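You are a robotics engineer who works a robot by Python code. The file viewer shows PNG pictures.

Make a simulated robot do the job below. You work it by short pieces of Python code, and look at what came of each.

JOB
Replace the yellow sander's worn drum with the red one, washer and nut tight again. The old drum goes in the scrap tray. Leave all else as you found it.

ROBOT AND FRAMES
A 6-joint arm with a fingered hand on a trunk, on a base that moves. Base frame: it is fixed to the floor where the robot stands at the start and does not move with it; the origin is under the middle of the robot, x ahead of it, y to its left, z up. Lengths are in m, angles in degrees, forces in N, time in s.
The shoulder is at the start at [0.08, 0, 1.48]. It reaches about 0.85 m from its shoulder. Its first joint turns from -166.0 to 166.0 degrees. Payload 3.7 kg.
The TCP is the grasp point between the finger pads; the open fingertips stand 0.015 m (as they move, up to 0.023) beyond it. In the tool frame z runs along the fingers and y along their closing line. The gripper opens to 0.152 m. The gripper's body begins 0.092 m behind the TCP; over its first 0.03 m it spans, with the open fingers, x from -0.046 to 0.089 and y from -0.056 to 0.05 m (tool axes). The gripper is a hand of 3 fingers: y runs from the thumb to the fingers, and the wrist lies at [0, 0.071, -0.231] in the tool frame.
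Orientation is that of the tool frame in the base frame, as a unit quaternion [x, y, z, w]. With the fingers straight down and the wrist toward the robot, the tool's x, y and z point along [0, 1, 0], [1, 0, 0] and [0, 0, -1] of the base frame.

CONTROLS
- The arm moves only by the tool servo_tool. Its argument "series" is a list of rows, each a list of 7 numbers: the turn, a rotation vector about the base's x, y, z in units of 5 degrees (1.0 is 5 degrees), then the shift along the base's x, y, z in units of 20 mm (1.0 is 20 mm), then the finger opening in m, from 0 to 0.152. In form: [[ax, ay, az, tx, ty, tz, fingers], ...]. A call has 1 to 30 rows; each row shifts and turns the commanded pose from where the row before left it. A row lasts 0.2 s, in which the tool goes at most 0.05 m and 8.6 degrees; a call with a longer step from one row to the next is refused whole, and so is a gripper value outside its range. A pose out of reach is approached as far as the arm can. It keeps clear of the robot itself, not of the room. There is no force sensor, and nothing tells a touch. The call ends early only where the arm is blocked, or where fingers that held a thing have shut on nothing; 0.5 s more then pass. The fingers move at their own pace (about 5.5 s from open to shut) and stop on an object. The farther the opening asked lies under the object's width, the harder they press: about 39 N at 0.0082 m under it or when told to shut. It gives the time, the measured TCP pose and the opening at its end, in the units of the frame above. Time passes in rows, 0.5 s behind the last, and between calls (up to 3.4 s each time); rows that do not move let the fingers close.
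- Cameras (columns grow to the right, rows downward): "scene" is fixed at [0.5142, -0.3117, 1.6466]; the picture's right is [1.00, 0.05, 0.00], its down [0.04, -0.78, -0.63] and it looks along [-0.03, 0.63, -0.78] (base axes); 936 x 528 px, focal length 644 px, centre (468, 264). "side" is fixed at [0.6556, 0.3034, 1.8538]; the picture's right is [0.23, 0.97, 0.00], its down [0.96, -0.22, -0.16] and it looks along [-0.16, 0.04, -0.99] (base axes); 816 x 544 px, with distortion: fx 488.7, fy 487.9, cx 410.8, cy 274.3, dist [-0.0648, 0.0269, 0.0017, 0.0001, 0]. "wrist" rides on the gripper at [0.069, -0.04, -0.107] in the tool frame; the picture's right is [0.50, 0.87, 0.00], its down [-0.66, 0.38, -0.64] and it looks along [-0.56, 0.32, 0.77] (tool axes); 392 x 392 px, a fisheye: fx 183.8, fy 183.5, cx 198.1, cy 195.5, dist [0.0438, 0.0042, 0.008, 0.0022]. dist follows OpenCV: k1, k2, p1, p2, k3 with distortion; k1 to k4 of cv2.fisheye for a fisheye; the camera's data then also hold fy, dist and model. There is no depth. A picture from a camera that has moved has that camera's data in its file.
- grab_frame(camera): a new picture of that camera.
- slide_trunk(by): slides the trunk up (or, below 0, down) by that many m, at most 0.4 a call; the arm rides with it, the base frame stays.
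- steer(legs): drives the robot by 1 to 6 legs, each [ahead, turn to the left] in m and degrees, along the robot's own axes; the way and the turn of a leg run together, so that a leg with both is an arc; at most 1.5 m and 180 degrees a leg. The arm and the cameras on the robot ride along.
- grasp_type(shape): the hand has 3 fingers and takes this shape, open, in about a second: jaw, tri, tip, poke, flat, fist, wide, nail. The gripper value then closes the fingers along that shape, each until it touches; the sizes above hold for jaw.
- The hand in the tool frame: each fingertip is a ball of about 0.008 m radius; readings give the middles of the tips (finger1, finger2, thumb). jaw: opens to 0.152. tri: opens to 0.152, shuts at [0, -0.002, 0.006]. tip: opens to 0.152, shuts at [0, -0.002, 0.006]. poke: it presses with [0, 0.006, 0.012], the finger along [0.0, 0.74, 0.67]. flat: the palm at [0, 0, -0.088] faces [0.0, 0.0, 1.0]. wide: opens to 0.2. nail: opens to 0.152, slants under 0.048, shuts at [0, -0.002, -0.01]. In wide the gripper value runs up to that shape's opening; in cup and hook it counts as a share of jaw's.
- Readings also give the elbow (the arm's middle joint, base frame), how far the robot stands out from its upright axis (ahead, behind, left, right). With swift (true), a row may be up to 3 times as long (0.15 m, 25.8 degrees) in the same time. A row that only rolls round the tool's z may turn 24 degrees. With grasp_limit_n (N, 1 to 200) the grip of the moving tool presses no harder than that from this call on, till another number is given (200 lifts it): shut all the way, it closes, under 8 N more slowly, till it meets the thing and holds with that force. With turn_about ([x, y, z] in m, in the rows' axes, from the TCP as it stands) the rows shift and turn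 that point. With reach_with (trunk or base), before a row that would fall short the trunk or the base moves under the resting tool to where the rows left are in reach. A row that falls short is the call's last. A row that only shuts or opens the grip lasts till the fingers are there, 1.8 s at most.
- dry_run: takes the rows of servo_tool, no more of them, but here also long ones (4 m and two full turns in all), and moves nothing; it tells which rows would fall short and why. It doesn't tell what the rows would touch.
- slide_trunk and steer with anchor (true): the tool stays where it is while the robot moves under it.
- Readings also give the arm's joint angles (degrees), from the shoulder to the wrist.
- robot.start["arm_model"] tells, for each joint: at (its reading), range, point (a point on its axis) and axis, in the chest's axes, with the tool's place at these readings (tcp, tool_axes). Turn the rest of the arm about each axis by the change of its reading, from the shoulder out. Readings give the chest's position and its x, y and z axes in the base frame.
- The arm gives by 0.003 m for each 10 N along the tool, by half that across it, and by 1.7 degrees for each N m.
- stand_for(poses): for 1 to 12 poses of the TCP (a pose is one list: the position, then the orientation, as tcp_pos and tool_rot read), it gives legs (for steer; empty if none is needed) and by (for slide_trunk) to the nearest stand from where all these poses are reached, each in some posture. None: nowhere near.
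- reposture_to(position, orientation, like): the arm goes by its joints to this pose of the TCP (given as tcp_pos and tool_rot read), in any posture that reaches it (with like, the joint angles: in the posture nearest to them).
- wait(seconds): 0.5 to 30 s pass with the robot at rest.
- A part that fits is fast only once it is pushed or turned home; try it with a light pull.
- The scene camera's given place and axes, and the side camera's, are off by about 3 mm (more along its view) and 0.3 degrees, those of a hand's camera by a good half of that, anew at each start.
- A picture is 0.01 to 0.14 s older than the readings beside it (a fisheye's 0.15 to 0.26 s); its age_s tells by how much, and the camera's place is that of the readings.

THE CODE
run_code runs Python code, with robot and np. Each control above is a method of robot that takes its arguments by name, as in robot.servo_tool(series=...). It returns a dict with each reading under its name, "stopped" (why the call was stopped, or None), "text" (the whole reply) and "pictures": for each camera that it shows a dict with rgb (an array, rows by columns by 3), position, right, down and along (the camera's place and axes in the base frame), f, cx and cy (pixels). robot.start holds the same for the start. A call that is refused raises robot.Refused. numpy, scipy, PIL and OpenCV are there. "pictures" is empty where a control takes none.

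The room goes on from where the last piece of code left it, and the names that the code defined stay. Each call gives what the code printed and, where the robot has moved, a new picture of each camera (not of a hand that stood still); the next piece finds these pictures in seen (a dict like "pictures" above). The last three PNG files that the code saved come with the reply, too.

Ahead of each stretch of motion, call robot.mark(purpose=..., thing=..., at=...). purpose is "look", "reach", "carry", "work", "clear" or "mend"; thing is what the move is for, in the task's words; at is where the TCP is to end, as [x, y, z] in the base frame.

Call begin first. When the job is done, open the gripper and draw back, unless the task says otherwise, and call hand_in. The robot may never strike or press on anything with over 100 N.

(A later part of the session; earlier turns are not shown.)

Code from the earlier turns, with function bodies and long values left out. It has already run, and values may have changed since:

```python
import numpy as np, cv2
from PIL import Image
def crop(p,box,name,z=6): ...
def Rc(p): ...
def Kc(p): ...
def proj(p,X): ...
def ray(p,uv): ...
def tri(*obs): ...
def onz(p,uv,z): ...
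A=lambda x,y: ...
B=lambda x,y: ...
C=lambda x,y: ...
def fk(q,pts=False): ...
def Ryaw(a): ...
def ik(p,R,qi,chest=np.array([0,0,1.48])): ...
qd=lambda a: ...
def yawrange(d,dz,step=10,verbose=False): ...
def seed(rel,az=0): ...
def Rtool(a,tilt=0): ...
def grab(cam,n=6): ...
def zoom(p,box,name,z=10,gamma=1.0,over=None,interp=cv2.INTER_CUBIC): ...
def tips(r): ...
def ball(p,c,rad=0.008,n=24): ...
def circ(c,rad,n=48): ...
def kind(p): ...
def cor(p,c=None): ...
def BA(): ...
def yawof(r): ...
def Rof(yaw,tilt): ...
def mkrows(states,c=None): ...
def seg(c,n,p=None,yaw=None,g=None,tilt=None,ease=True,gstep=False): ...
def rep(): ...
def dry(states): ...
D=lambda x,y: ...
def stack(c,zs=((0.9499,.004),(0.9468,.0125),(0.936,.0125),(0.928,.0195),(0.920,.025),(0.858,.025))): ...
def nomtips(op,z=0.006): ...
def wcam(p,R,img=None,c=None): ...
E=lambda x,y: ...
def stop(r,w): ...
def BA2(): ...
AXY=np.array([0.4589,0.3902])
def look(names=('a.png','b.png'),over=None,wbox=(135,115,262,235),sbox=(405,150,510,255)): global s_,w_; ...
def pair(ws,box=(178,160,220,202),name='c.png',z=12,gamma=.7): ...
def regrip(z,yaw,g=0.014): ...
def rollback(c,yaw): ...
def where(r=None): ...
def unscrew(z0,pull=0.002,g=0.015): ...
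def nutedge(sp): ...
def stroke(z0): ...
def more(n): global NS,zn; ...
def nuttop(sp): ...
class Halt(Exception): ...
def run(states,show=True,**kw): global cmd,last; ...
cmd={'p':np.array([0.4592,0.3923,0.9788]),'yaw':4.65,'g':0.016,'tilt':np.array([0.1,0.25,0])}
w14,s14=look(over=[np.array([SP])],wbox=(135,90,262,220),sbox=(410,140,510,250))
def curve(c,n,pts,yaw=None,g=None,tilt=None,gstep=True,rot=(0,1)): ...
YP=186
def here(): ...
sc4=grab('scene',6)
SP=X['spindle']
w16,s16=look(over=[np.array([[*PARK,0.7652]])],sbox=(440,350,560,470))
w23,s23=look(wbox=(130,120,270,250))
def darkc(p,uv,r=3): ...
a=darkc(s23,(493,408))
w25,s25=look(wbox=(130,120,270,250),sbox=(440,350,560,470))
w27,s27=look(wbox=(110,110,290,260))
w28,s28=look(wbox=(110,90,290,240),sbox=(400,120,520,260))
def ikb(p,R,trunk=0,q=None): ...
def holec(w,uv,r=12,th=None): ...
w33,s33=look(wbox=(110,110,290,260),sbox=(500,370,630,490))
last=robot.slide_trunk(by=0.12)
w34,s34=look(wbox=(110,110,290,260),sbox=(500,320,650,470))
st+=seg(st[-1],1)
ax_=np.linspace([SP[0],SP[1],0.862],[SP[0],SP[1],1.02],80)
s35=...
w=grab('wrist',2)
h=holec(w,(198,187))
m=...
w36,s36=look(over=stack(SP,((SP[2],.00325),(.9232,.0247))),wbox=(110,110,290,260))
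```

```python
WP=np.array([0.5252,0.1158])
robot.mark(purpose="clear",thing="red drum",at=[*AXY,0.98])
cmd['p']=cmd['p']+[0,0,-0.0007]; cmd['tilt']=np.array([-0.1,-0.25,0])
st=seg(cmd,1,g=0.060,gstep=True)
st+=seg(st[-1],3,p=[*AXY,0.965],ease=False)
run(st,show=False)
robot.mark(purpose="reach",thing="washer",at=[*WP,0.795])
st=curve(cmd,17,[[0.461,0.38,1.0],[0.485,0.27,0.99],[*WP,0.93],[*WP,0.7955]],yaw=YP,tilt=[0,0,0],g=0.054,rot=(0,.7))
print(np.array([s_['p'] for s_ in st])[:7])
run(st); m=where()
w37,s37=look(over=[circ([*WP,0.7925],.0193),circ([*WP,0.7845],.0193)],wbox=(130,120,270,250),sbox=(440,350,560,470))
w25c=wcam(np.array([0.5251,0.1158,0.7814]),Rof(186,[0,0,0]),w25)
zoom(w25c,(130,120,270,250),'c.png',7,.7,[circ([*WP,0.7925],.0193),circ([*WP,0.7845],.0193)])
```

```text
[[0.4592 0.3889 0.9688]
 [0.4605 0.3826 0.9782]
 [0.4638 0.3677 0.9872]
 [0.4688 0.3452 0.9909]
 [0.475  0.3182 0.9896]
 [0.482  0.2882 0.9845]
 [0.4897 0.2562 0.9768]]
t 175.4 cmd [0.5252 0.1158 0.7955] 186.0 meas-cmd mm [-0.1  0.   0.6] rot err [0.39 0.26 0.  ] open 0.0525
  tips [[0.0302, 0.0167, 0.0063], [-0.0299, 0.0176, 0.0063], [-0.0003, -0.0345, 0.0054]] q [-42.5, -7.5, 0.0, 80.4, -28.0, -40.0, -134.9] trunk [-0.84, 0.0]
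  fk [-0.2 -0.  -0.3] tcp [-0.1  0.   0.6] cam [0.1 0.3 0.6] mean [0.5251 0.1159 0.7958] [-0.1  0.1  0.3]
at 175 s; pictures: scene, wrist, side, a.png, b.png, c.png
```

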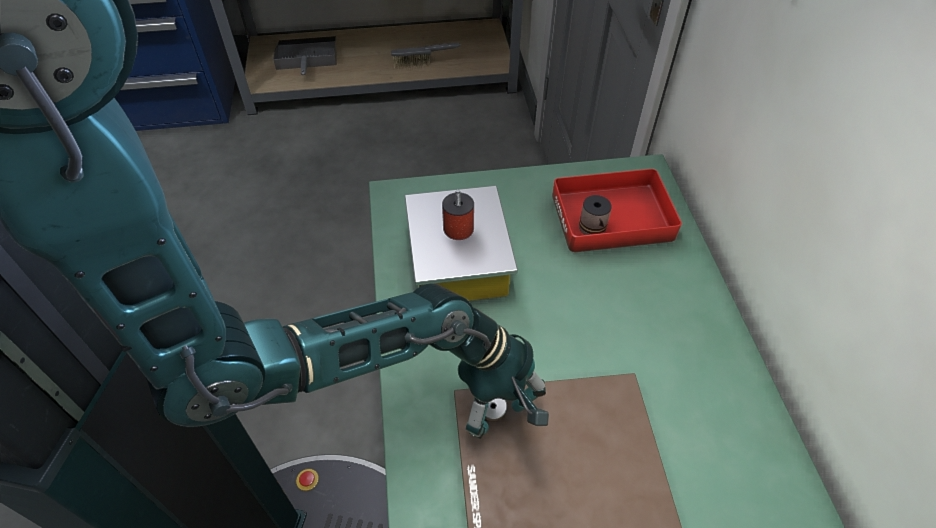

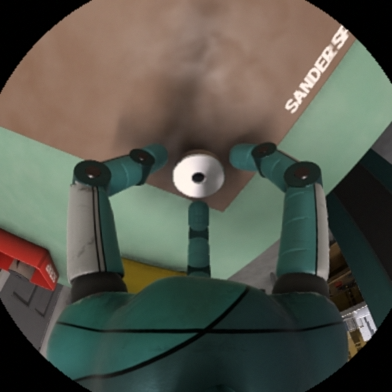

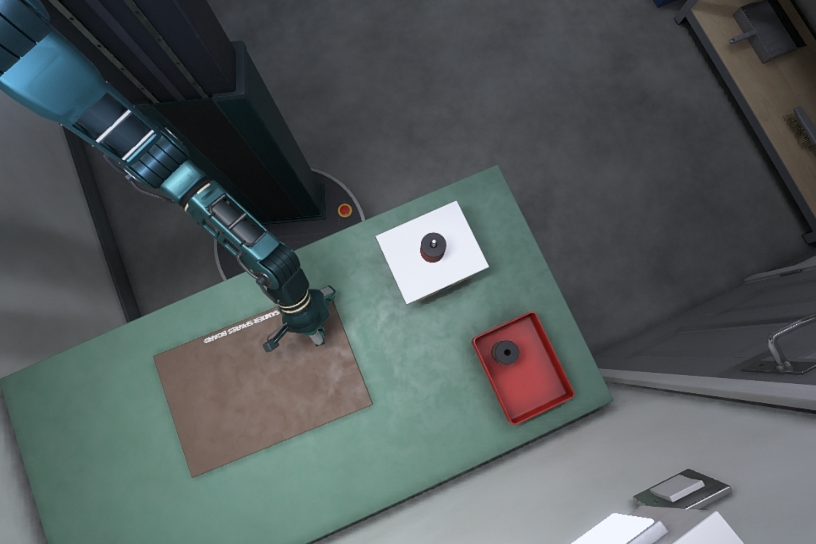

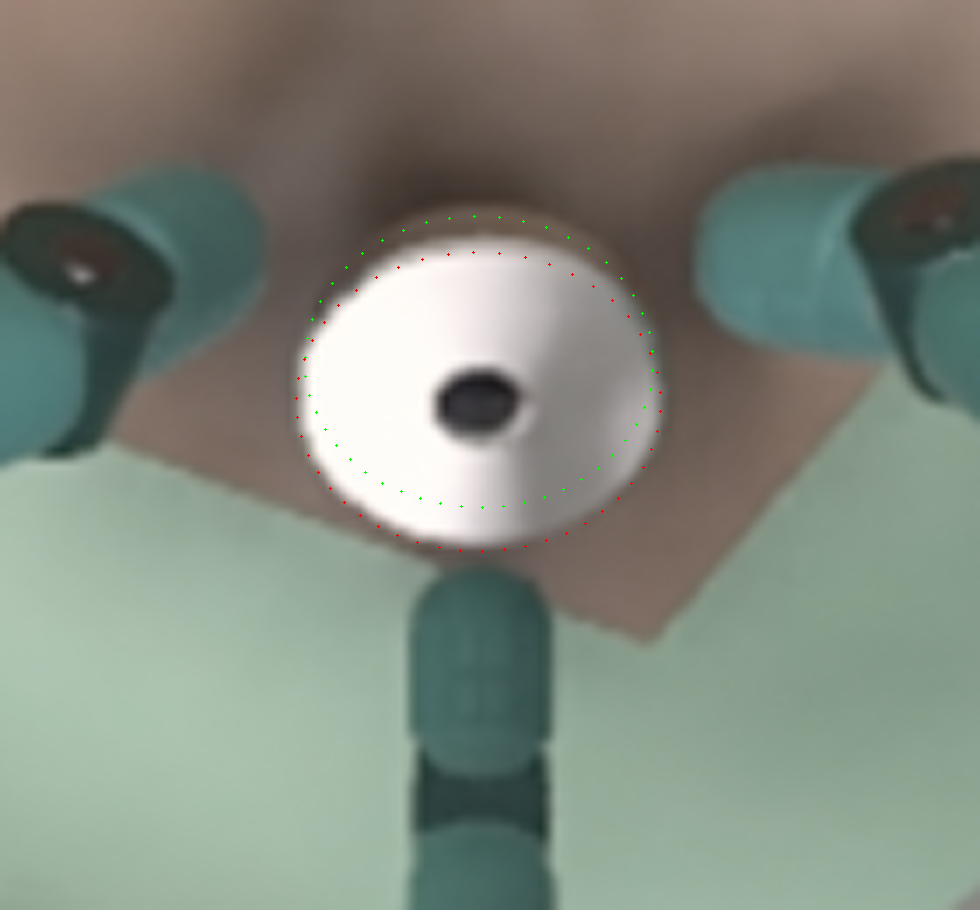

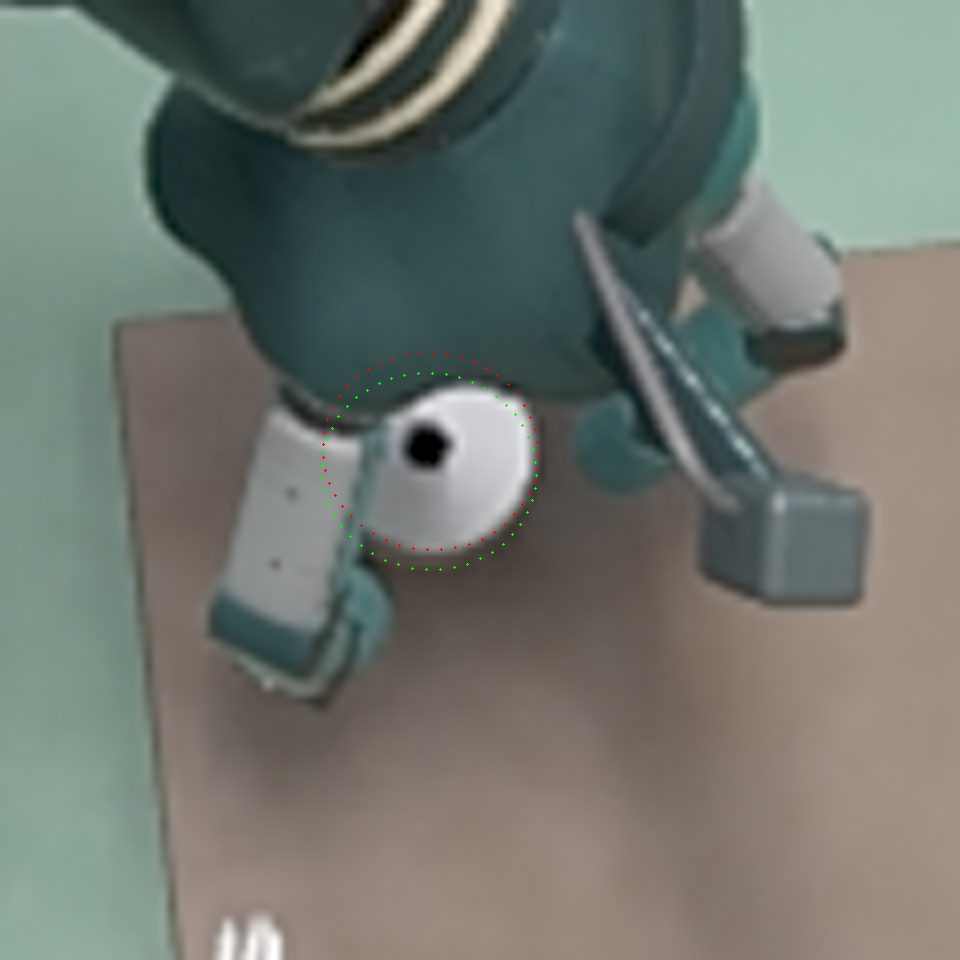

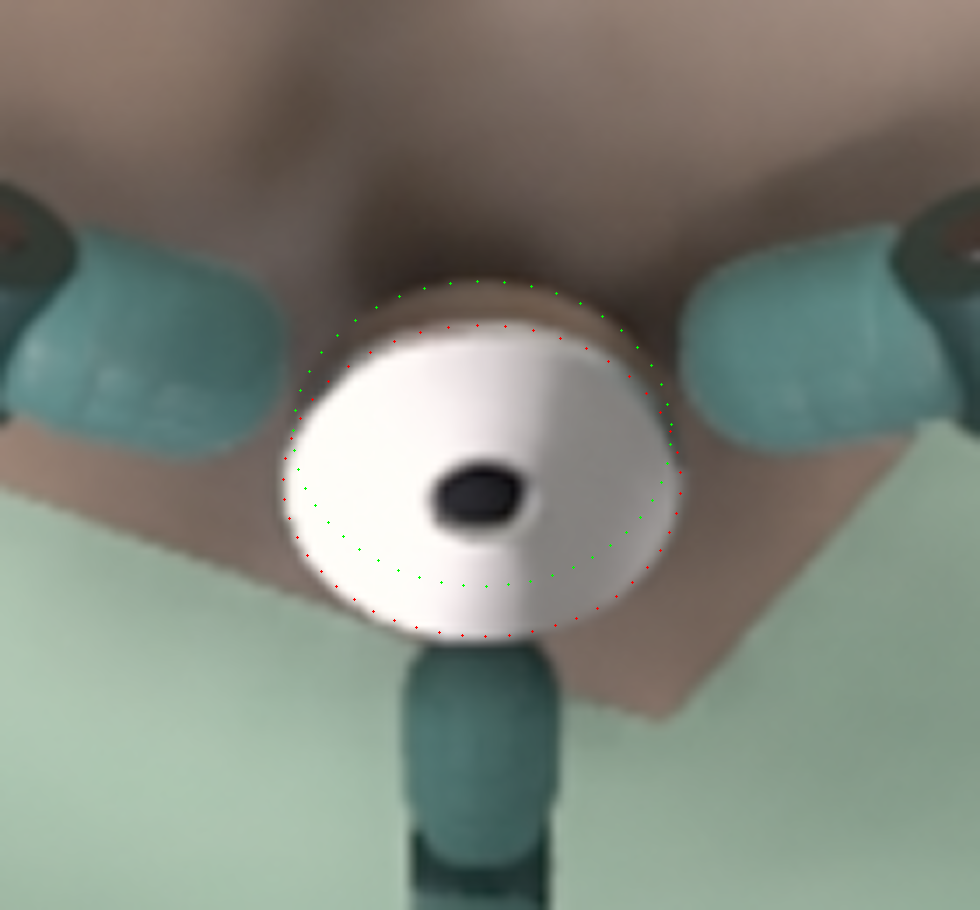

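```python
cmd['p']=cmd['p']+[0,0.0002,0.0004]; cmd['tilt']=np.array([0.25,0.15,0])
st=seg(cmd,1,p=[*WP,0.7946],tilt=[0,0,0],g=0.028,gstep=True); st+=seg(st[-1],6)
run(st,grasp_limit_n=8); where()
w38,s38=look(wbox=(130,120,270,250),sbox=(440,350,560,470))
print(np.linalg.norm(np.array(last['fingertips'])[:,:2],axis=1))
assert last['opening']>0.034
robot.mark(purpose="carry",thing="washer",at=[*AXY,0.938])
try: run(seg(cmd,3,p=[*WP,0.806],ease=False))
except Halt as e: print(e)
w39,s39=look(wbox=(130,120,270,250),sbox=(440,350,560,470))
pair([w38,w39],box=(155,135,243,210),z=8)
```

```text
t 176.9 cmd [0.5252 0.1158 0.7946] 186.0 meas-cmd mm [ 0.8  0.  -0.3] rot err [ 0.01 -0.16  0.  ] open 0.036
  tips [[0.022, 0.0126, 0.0058], [-0.0219, 0.0129, 0.0058], [0.001, -0.0247, 0.0059]] q [-42.9, -7.5, 0.0, 80.0, -29.1, -39.8, -133.9] trunk [-0.84, 0.0]
  fk [-0.5 -0.4 -0.8] tcp [ 0.8  0.  -0.3] cam [-0.5  0.2  0.4] mean [0.5251 0.1157 0.7944] [-0.1 -0.1 -0.2]
[0.0254 0.0254 0.0247]
t 178.1 cmd [0.5252 0.1158 0.806 ] 186.0 meas-cmd mm [-0.2  0.5 -0.3] rot err [ 0.01 -0.16  0.  ] open 0.036
  tips [[0.022, 0.0126, 0.0058], [-0.0219, 0.0129, 0.0058], [0.001, -0.0247, 0.0059]] q [-43.0, -8.4, 0.0, 83.7, -27.6, -42.3, -135.8] trunk [-0.84, 0.0]
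at 178 s; pictures: scene, wrist, side, a.png, b.png, c.png
```

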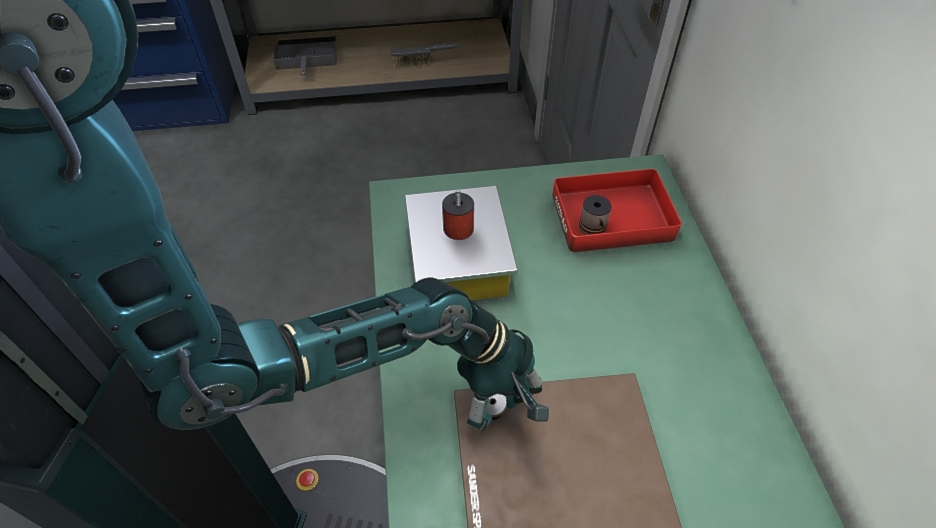

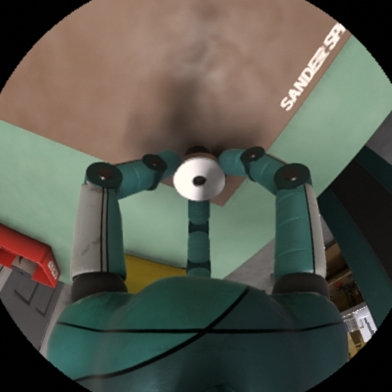

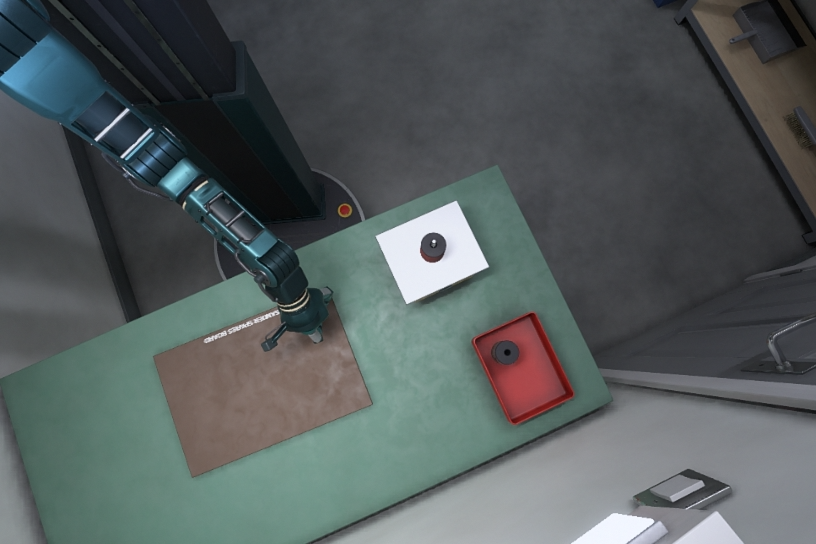

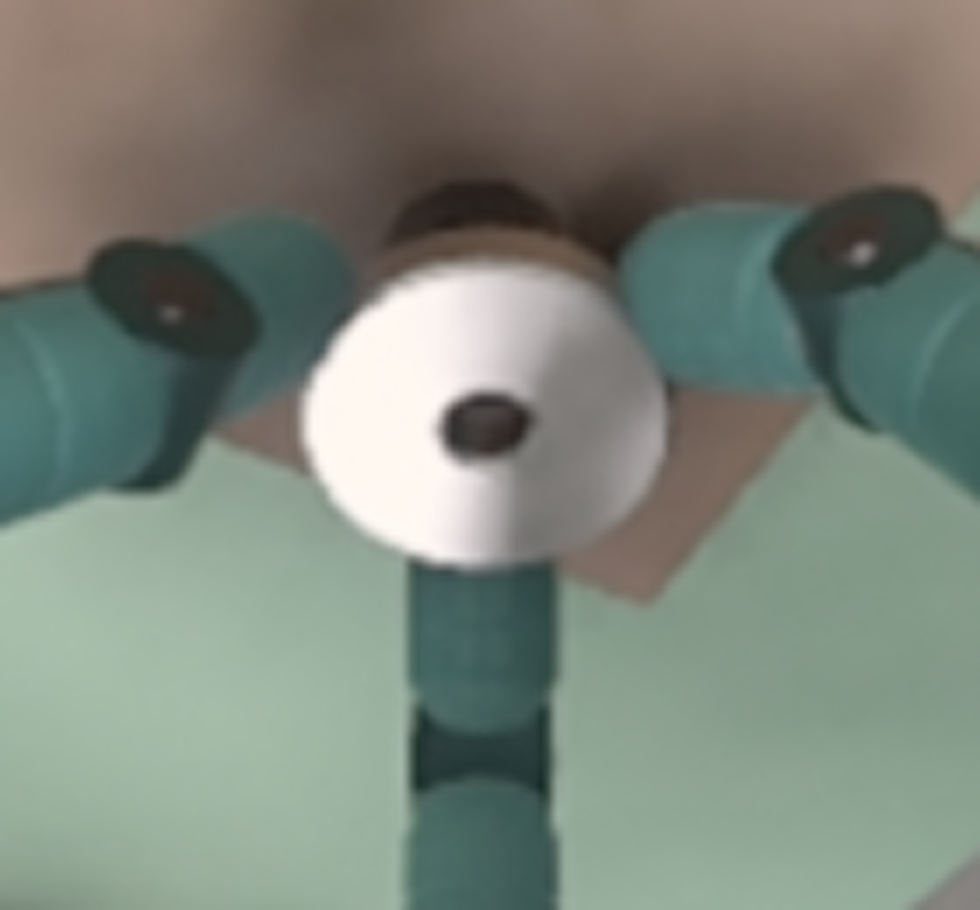

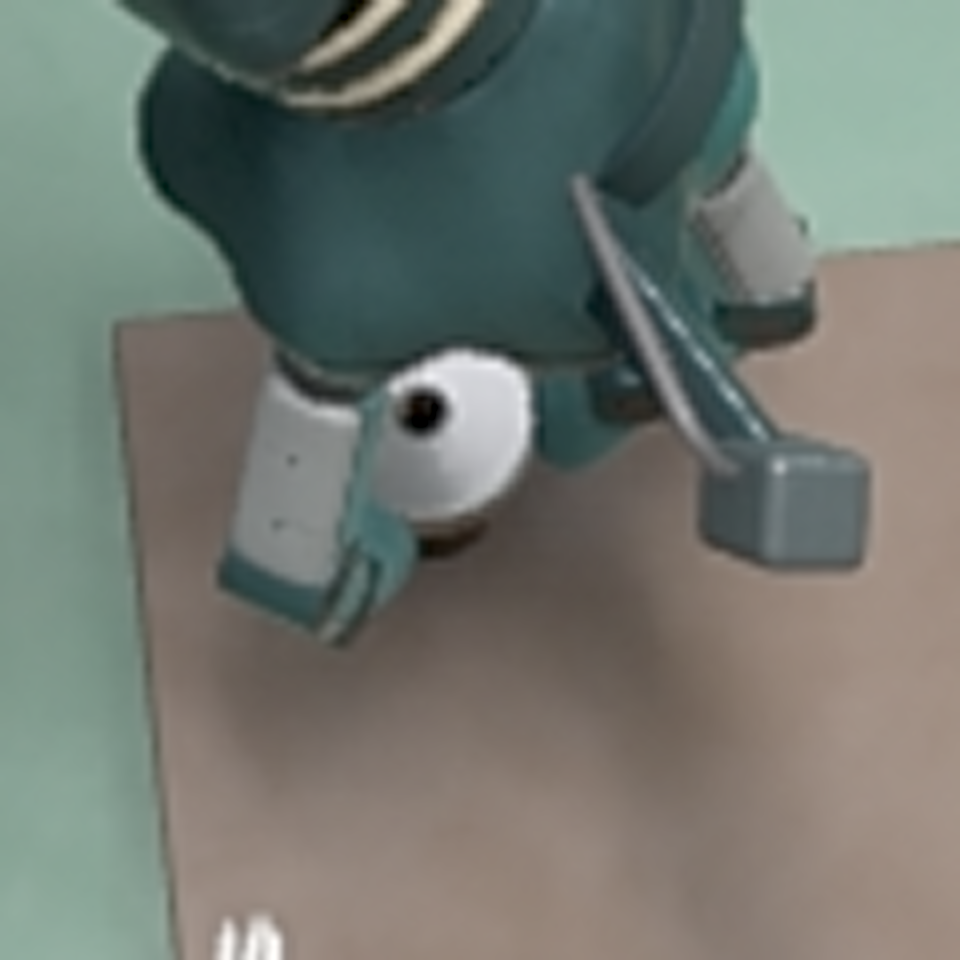

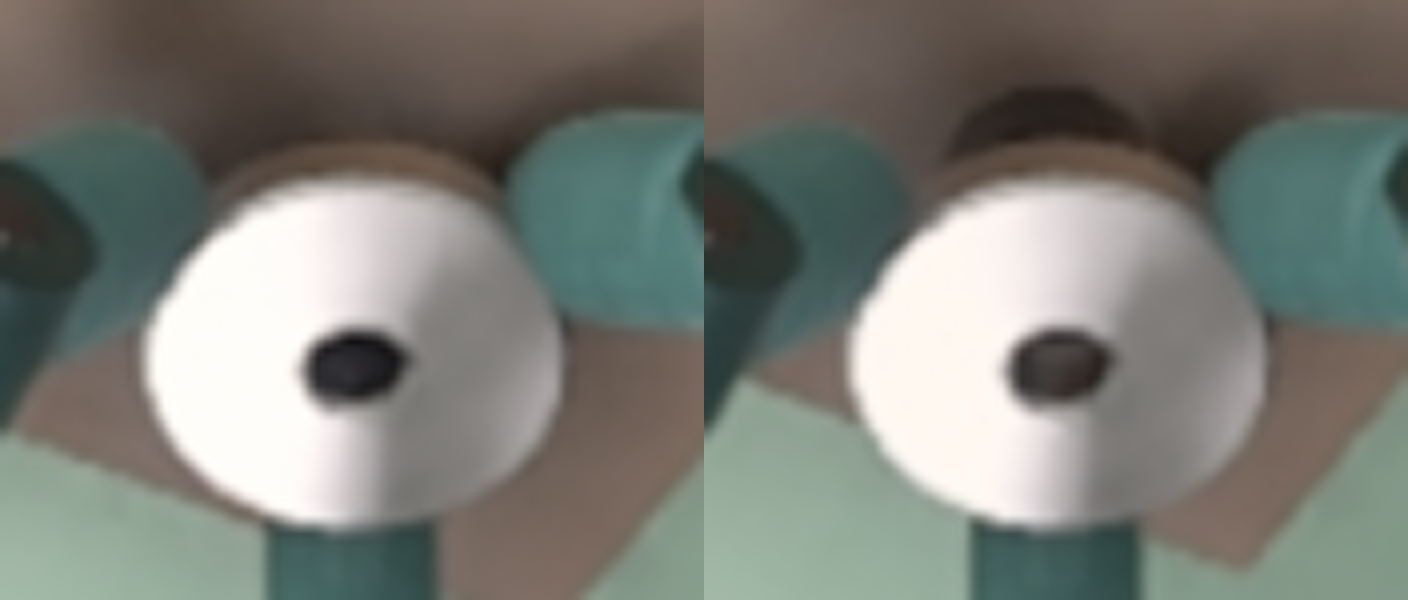

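```python
st=curve(cmd,19,[[*WP,0.95],[0.478,0.30,1.01],[*AXY,1.01],[*AXY,0.964]],yaw=231,rot=(0.25,1))
print(np.array([s_['p'] for s_ in st])[-6:])
st+=seg(st[-1],1)
try: run(st)
except Halt as e: print(e)
m=where()
ax_=np.linspace([SP[0],SP[1],0.922],[SP[0],SP[1],0.9497],20)
w40,s40=look(over=[ax_,circ([SP[0],SP[1],m[2]-.0012],.0193),circ([SP[0],SP[1],m[2]-.0012],.005),circ([SP[0],SP[1],.9228],.0247)],wbox=(140,105,260,215),sbox=(415,150,505,245))
```

```text
[[0.4694 0.3429 1.0039]
 [0.4642 0.3659 1.0006]
 [0.4606 0.3822 0.9902]
 [0.4592 0.3888 0.9769]
 [0.4589 0.3901 0.9674]
 [0.4589 0.3902 0.964 ]]
t 182.5 cmd [0.4589 0.3902 0.964 ] 231.0 meas-cmd mm [0.8 0.7 0.3] rot err [ 0.29  0.14 -0.26] open 0.036
  tips [[0.022, 0.0126, 0.0058], [-0.0219, 0.0129, 0.0058], [0.0002, -0.0251, 0.0056]] q [-75.5, 15.6, 0.0, 89.4, -11.5, -66.5, -162.1] trunk [-0.84, 0.0]
  fk [-1.1  0.2 -0.6] tcp [0.8 0.7 0.3] cam [-0.6  0.4  1.3] mean [0.4586 0.3906 0.9643] [-0.3  0.4  0.3]
at 182 s; pictures: scene, wrist, side, a.png, b.png
```

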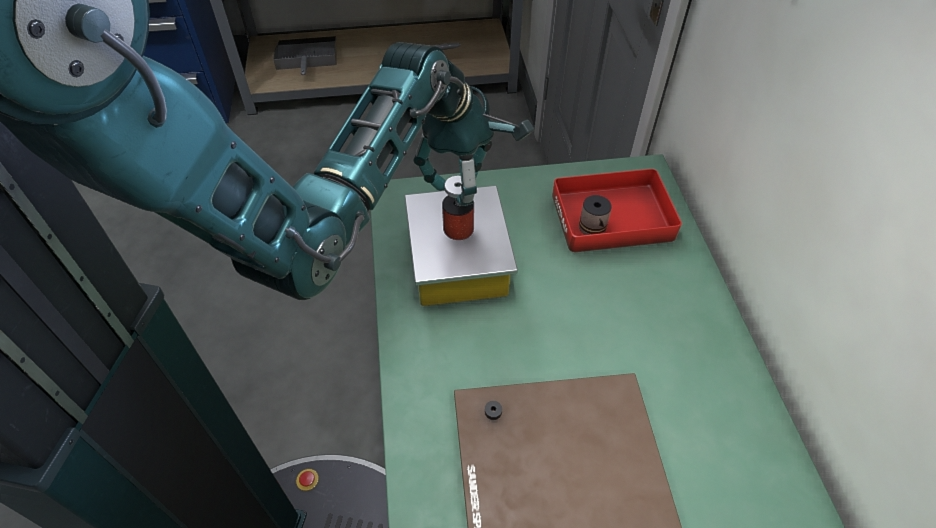

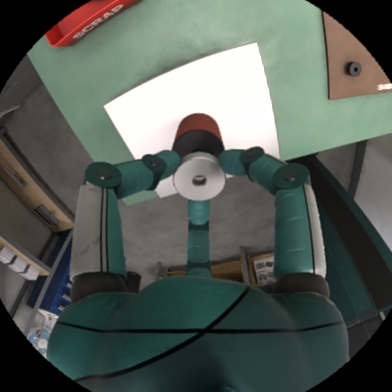

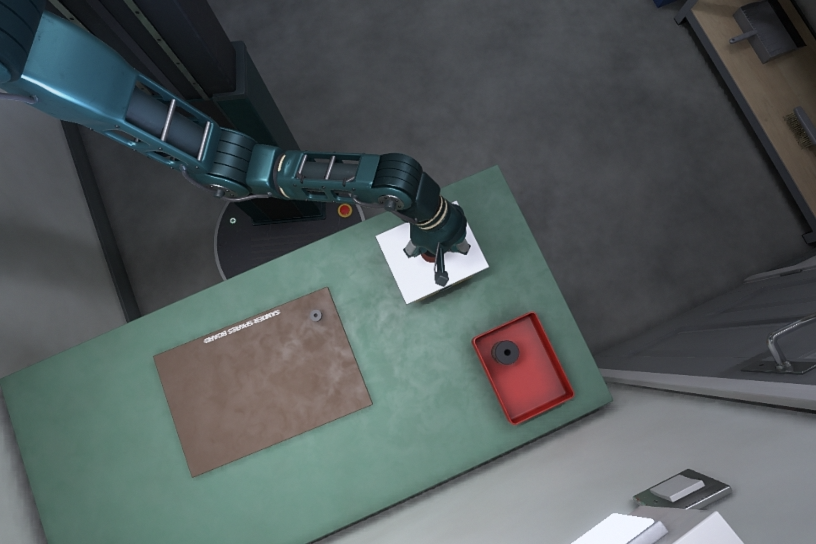

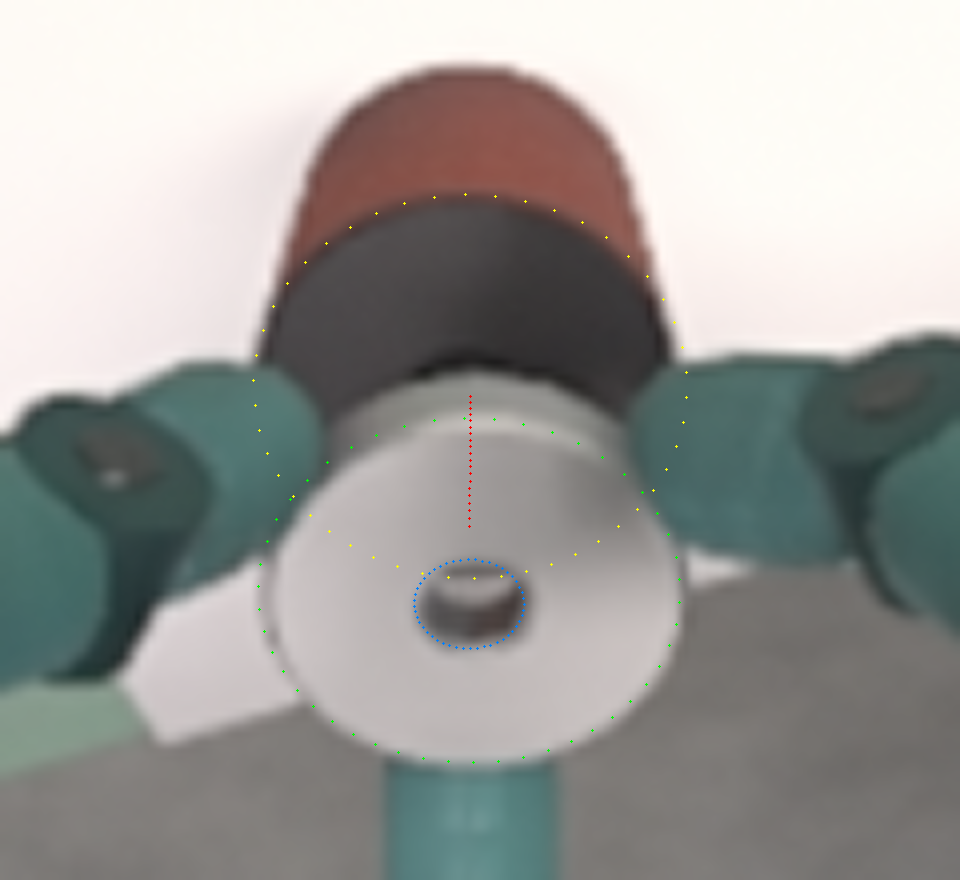

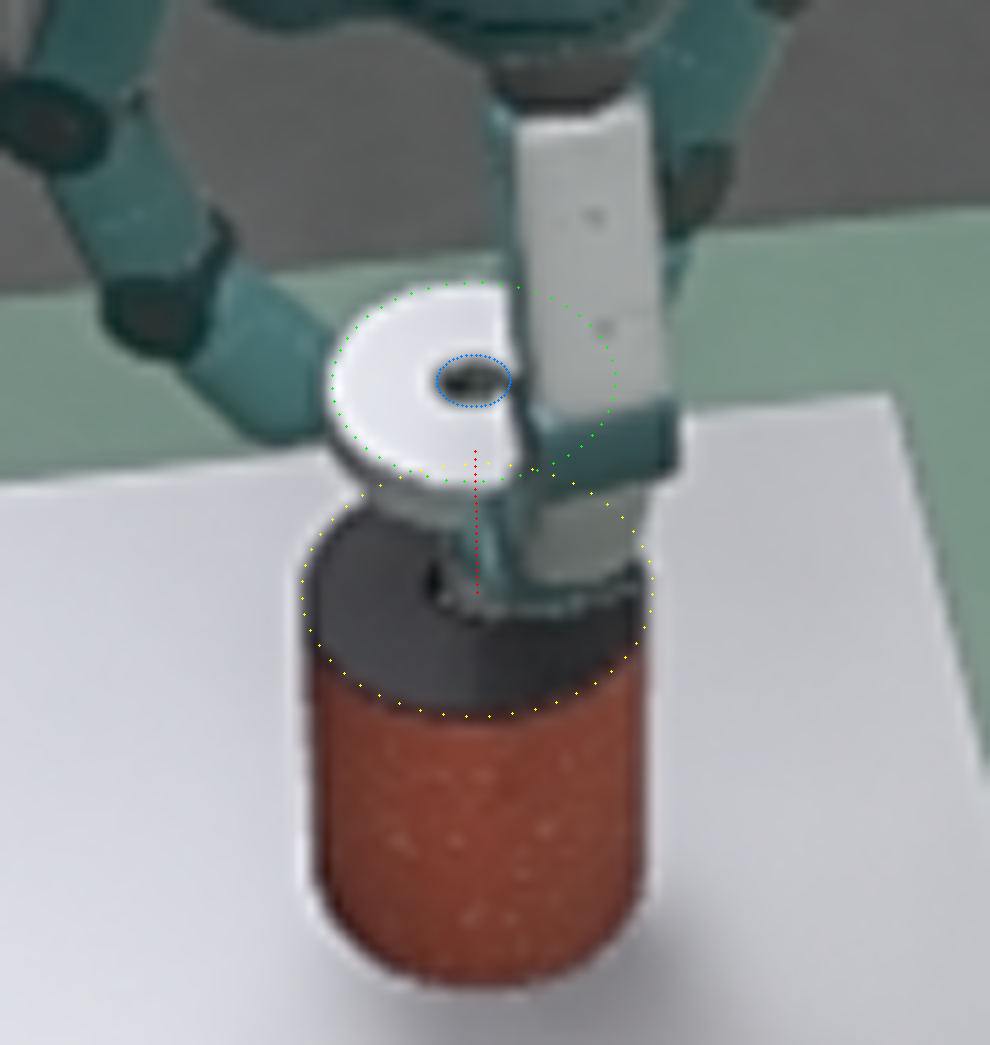

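```python
cmd['tilt']=np.array([0.2,0.1,0])
st=seg(cmd,1,p=[AXY[0],AXY[1]+0.0005,0.9615],tilt=[0,0,0]); st+=seg(st[-1],4,p=[AXY[0],AXY[1]+0.0005,0.9535],ease=False)
run(st); m=where()
w41,s41=look(wbox=(140,105,260,215),sbox=(415,150,505,245))
def wedge(w):
    g=w['fl'][192:210,197:201]; d=(g[...,1]-g[...,0]).mean(1); return 192+np.clip(1-(d-d[:3].mean())/(d[-3:].mean()-d[:3].mean()),0,1).sum()
print(wedge(w40),wedge(w41))
if abs(wedge(w40)-wedge(w41))<1.0 and m[2]-cmd['p'][2]<0.0015:
    run(seg(cmd,5,p=[AXY[0],AXY[1]+0.0005,0.9368])); m=where()
w42,s42=look(wbox=(140,105,260,215),sbox=(415,150,505,245))
pair([w40,w41,w42],box=(165,135,233,210),z=7)
```

```text
t 184.0 cmd [0.4589 0.3907 0.9535] 231.0 meas-cmd mm [0.6 0.3 0.3] rot err [ 0.29  0.14 -0.26] open 0.0355
  tips [[0.022, 0.0126, 0.0058], [-0.0224, 0.013, 0.0052], [0.0002, -0.0251, 0.0061]] q [-75.5, 15.5, 0.0, 87.3, -11.8, -64.3, -161.6] trunk [-0.84, 0.0]
  fk [-0.4  0.1 -0.3] tcp [0.6 0.3 0.3] cam [-0.8  0.7  0.1] mean [0.4587 0.3911 0.9535] [-0.2  0.4  0. ]
200.91155311045281 200.92476754015215
t 186.2 cmd [0.4589 0.3907 0.9368] 231.0 meas-cmd mm [-0.7  0.4  0.2] rot err [-0.18  0.18 -0.37] open 0.036
  tips [[0.0224, 0.0133, 0.0046], [-0.0222, 0.013, 0.0066], [0.0002, -0.0251, 0.0061]] q [-75.7, 15.6, 0.0, 83.6, -12.4, -61.3, -160.7] trunk [-0.84, 0.0]
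  fk [-1.5 -0.3 -0.2] tcp [-0.7  0.4  0.2] cam [-1.3 -0.8 -0.1] mean [0.4578 0.3905 0.9368] [-1.1 -0.2 -0. ]
at 186 s; pictures: scene, wrist, side, a.png, b.png, c.png
```

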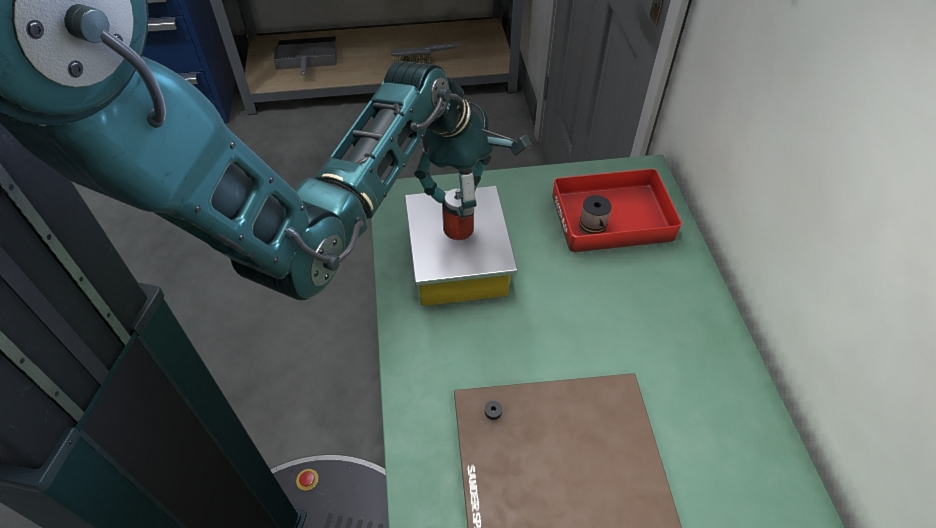

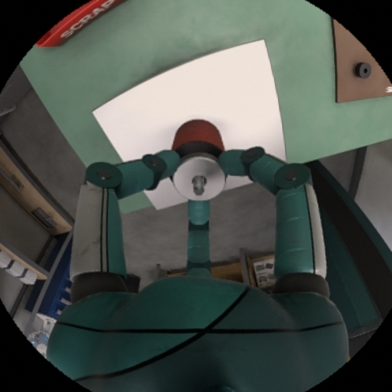

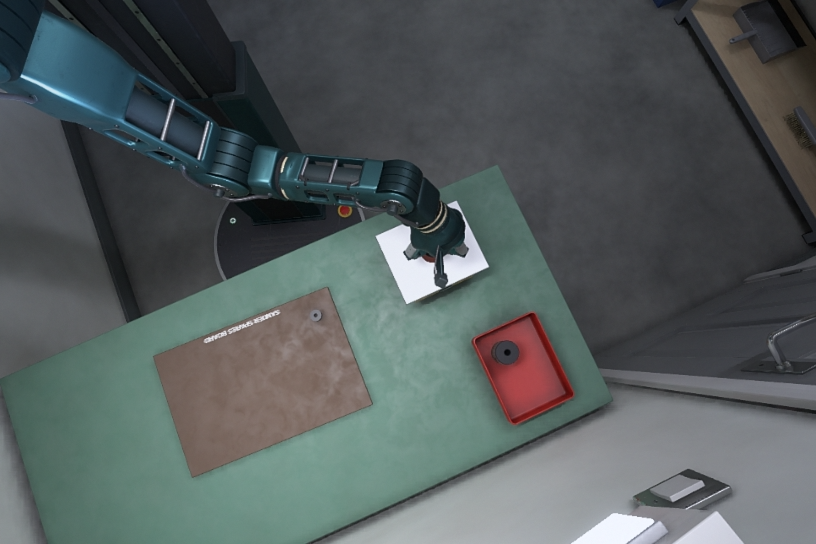

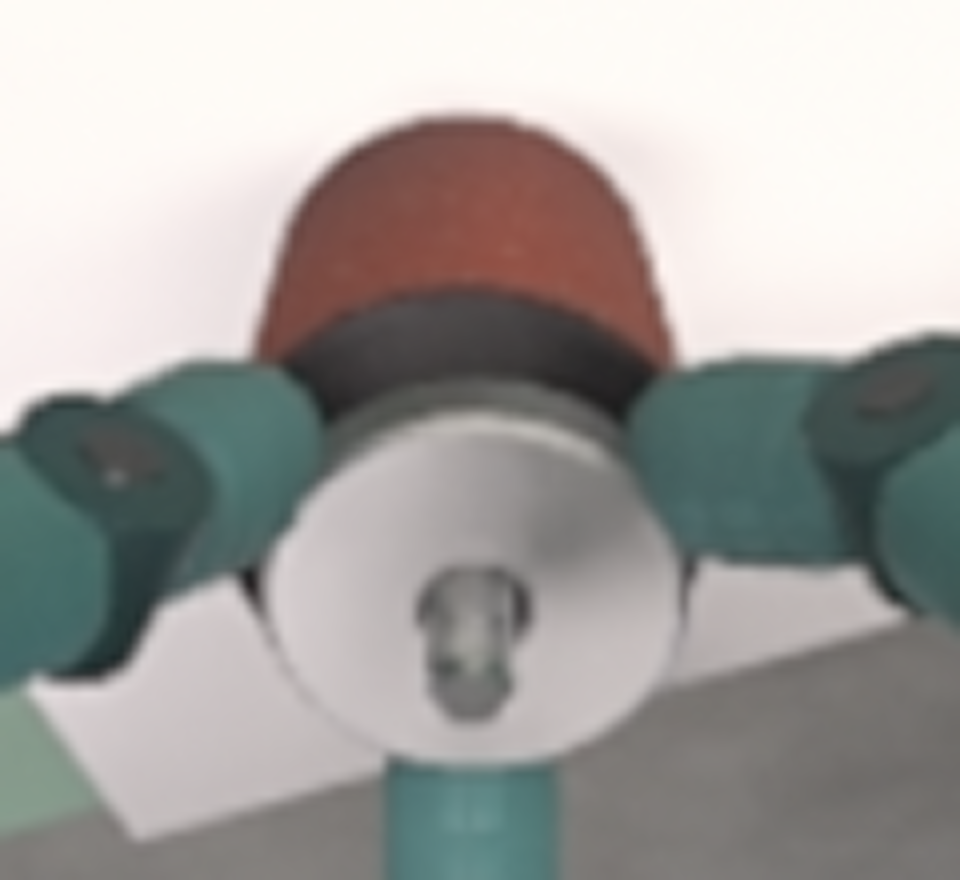

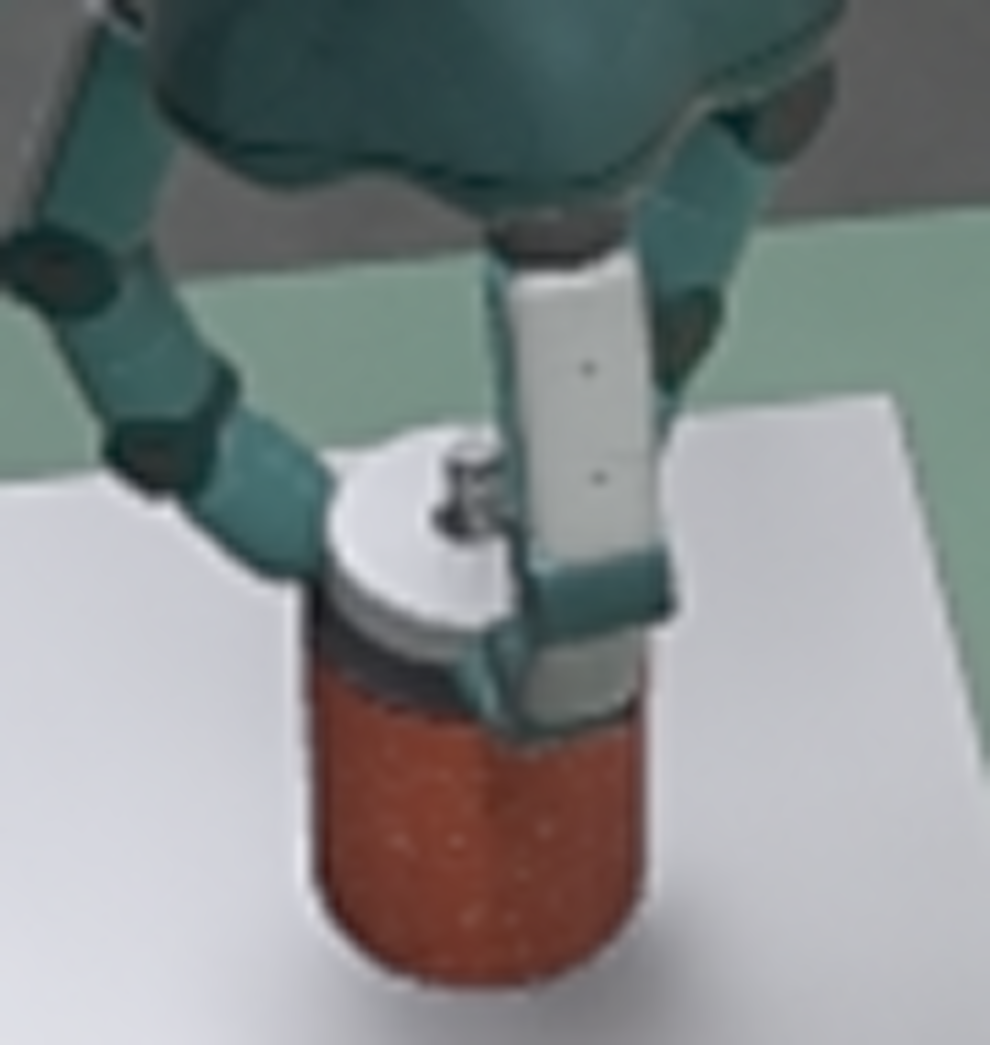

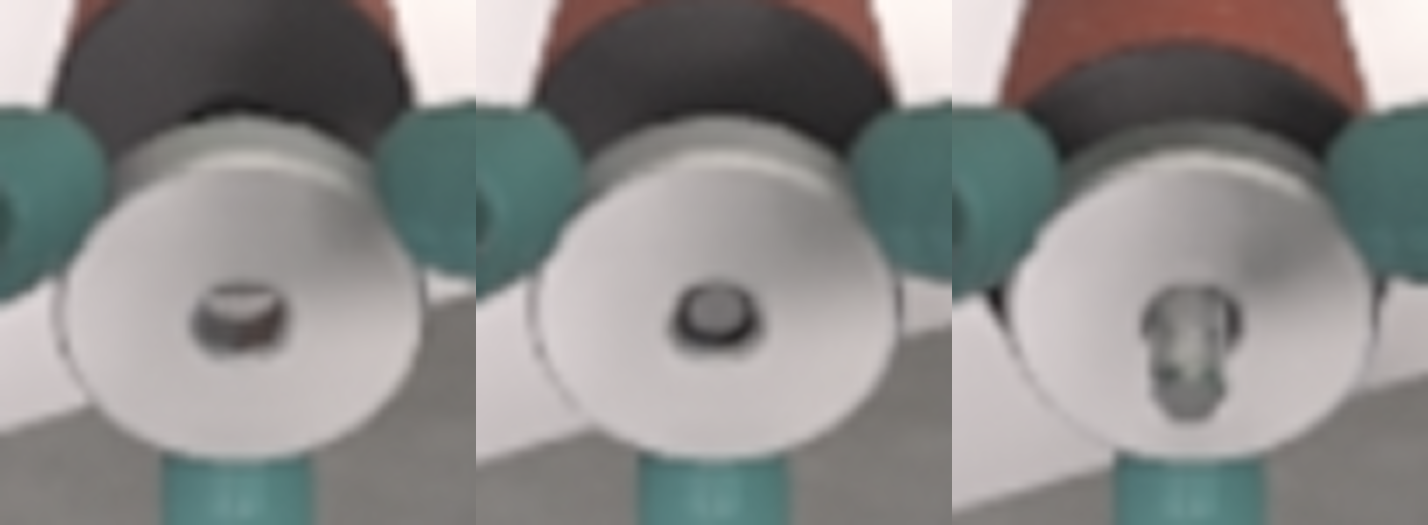

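```python
a2=darkc(s42,(493,408)); d_=onz(s42,a2,0.7845)-onz(s23,a,0.7845); print(a,a2,d_)
assert np.linalg.norm(d_)<0.004
NP3=np.array([0.5254,0.1156])+d_[:2]
robot.mark(purpose="clear",thing="washer",at=[*AXY,0.98])
st=seg(cmd,1,g=0.048,gstep=True)
st+=seg(st[-1],2,p=[*AXY,0.965],ease=False)
run(st,show=False)
robot.mark(purpose="reach",thing="nut",at=[*NP3,0.785])
st=curve(cmd,17,[[0.461,0.38,1.0],[0.485,0.27,0.99],[*NP3,0.93],[*NP3,0.7855]],yaw=YP,g=0.040,gstep=False,rot=(0,.7))
st+=seg(st[-1],1)
run(st); m=where()
w43,s43=look(over=[circ([*NP3,0.785],.0125),circ([*NP3,0.785],.004)],wbox=(140,125,260,235),sbox=(440,350,560,470))
Image.fromarray(np.hstack([zoom(q_,(430,180,486,246),None,12,.7) for q_ in(sc4,s43)])).save('c.png')
print(holec(w43,(198,181),9),holec(w16,(198,183),9),holec(w14,(198,183),9))
```

```text
(np.float64(493.52124137931037), np.float64(408.4338850574713)) (np.float64(493.5221366698749), np.float64(408.42428617260185)) [0. 0. 0.]
t 191.8 cmd [0.5254 0.1156 0.7855] 186.0 meas-cmd mm [-0.3 -0.1 -1.1] rot err [-0.09  0.08 -0.09] open 0.0398
  tips [[0.0248, 0.014, 0.0064], [-0.0247, 0.0135, 0.0067], [0.0011, -0.028, 0.0066]] q [-42.8, -6.6, 0.0, 76.8, -30.2, -38.1, -132.3] trunk [-0.84, 0.0]
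  fk [-1.2 -0.8 -1.7] tcp [-0.3 -0.1 -1.1] cam [-0.3  1.1 -0.5] mean [0.5248 0.1157 0.7844] [-0.6  0.1 -1.1]
[198.6169 179.5038] [198.9009 184.0796] [198.0194 184.814 ]
at 192 s; pictures: scene, wrist, side, a.png, b.png, c.png
```

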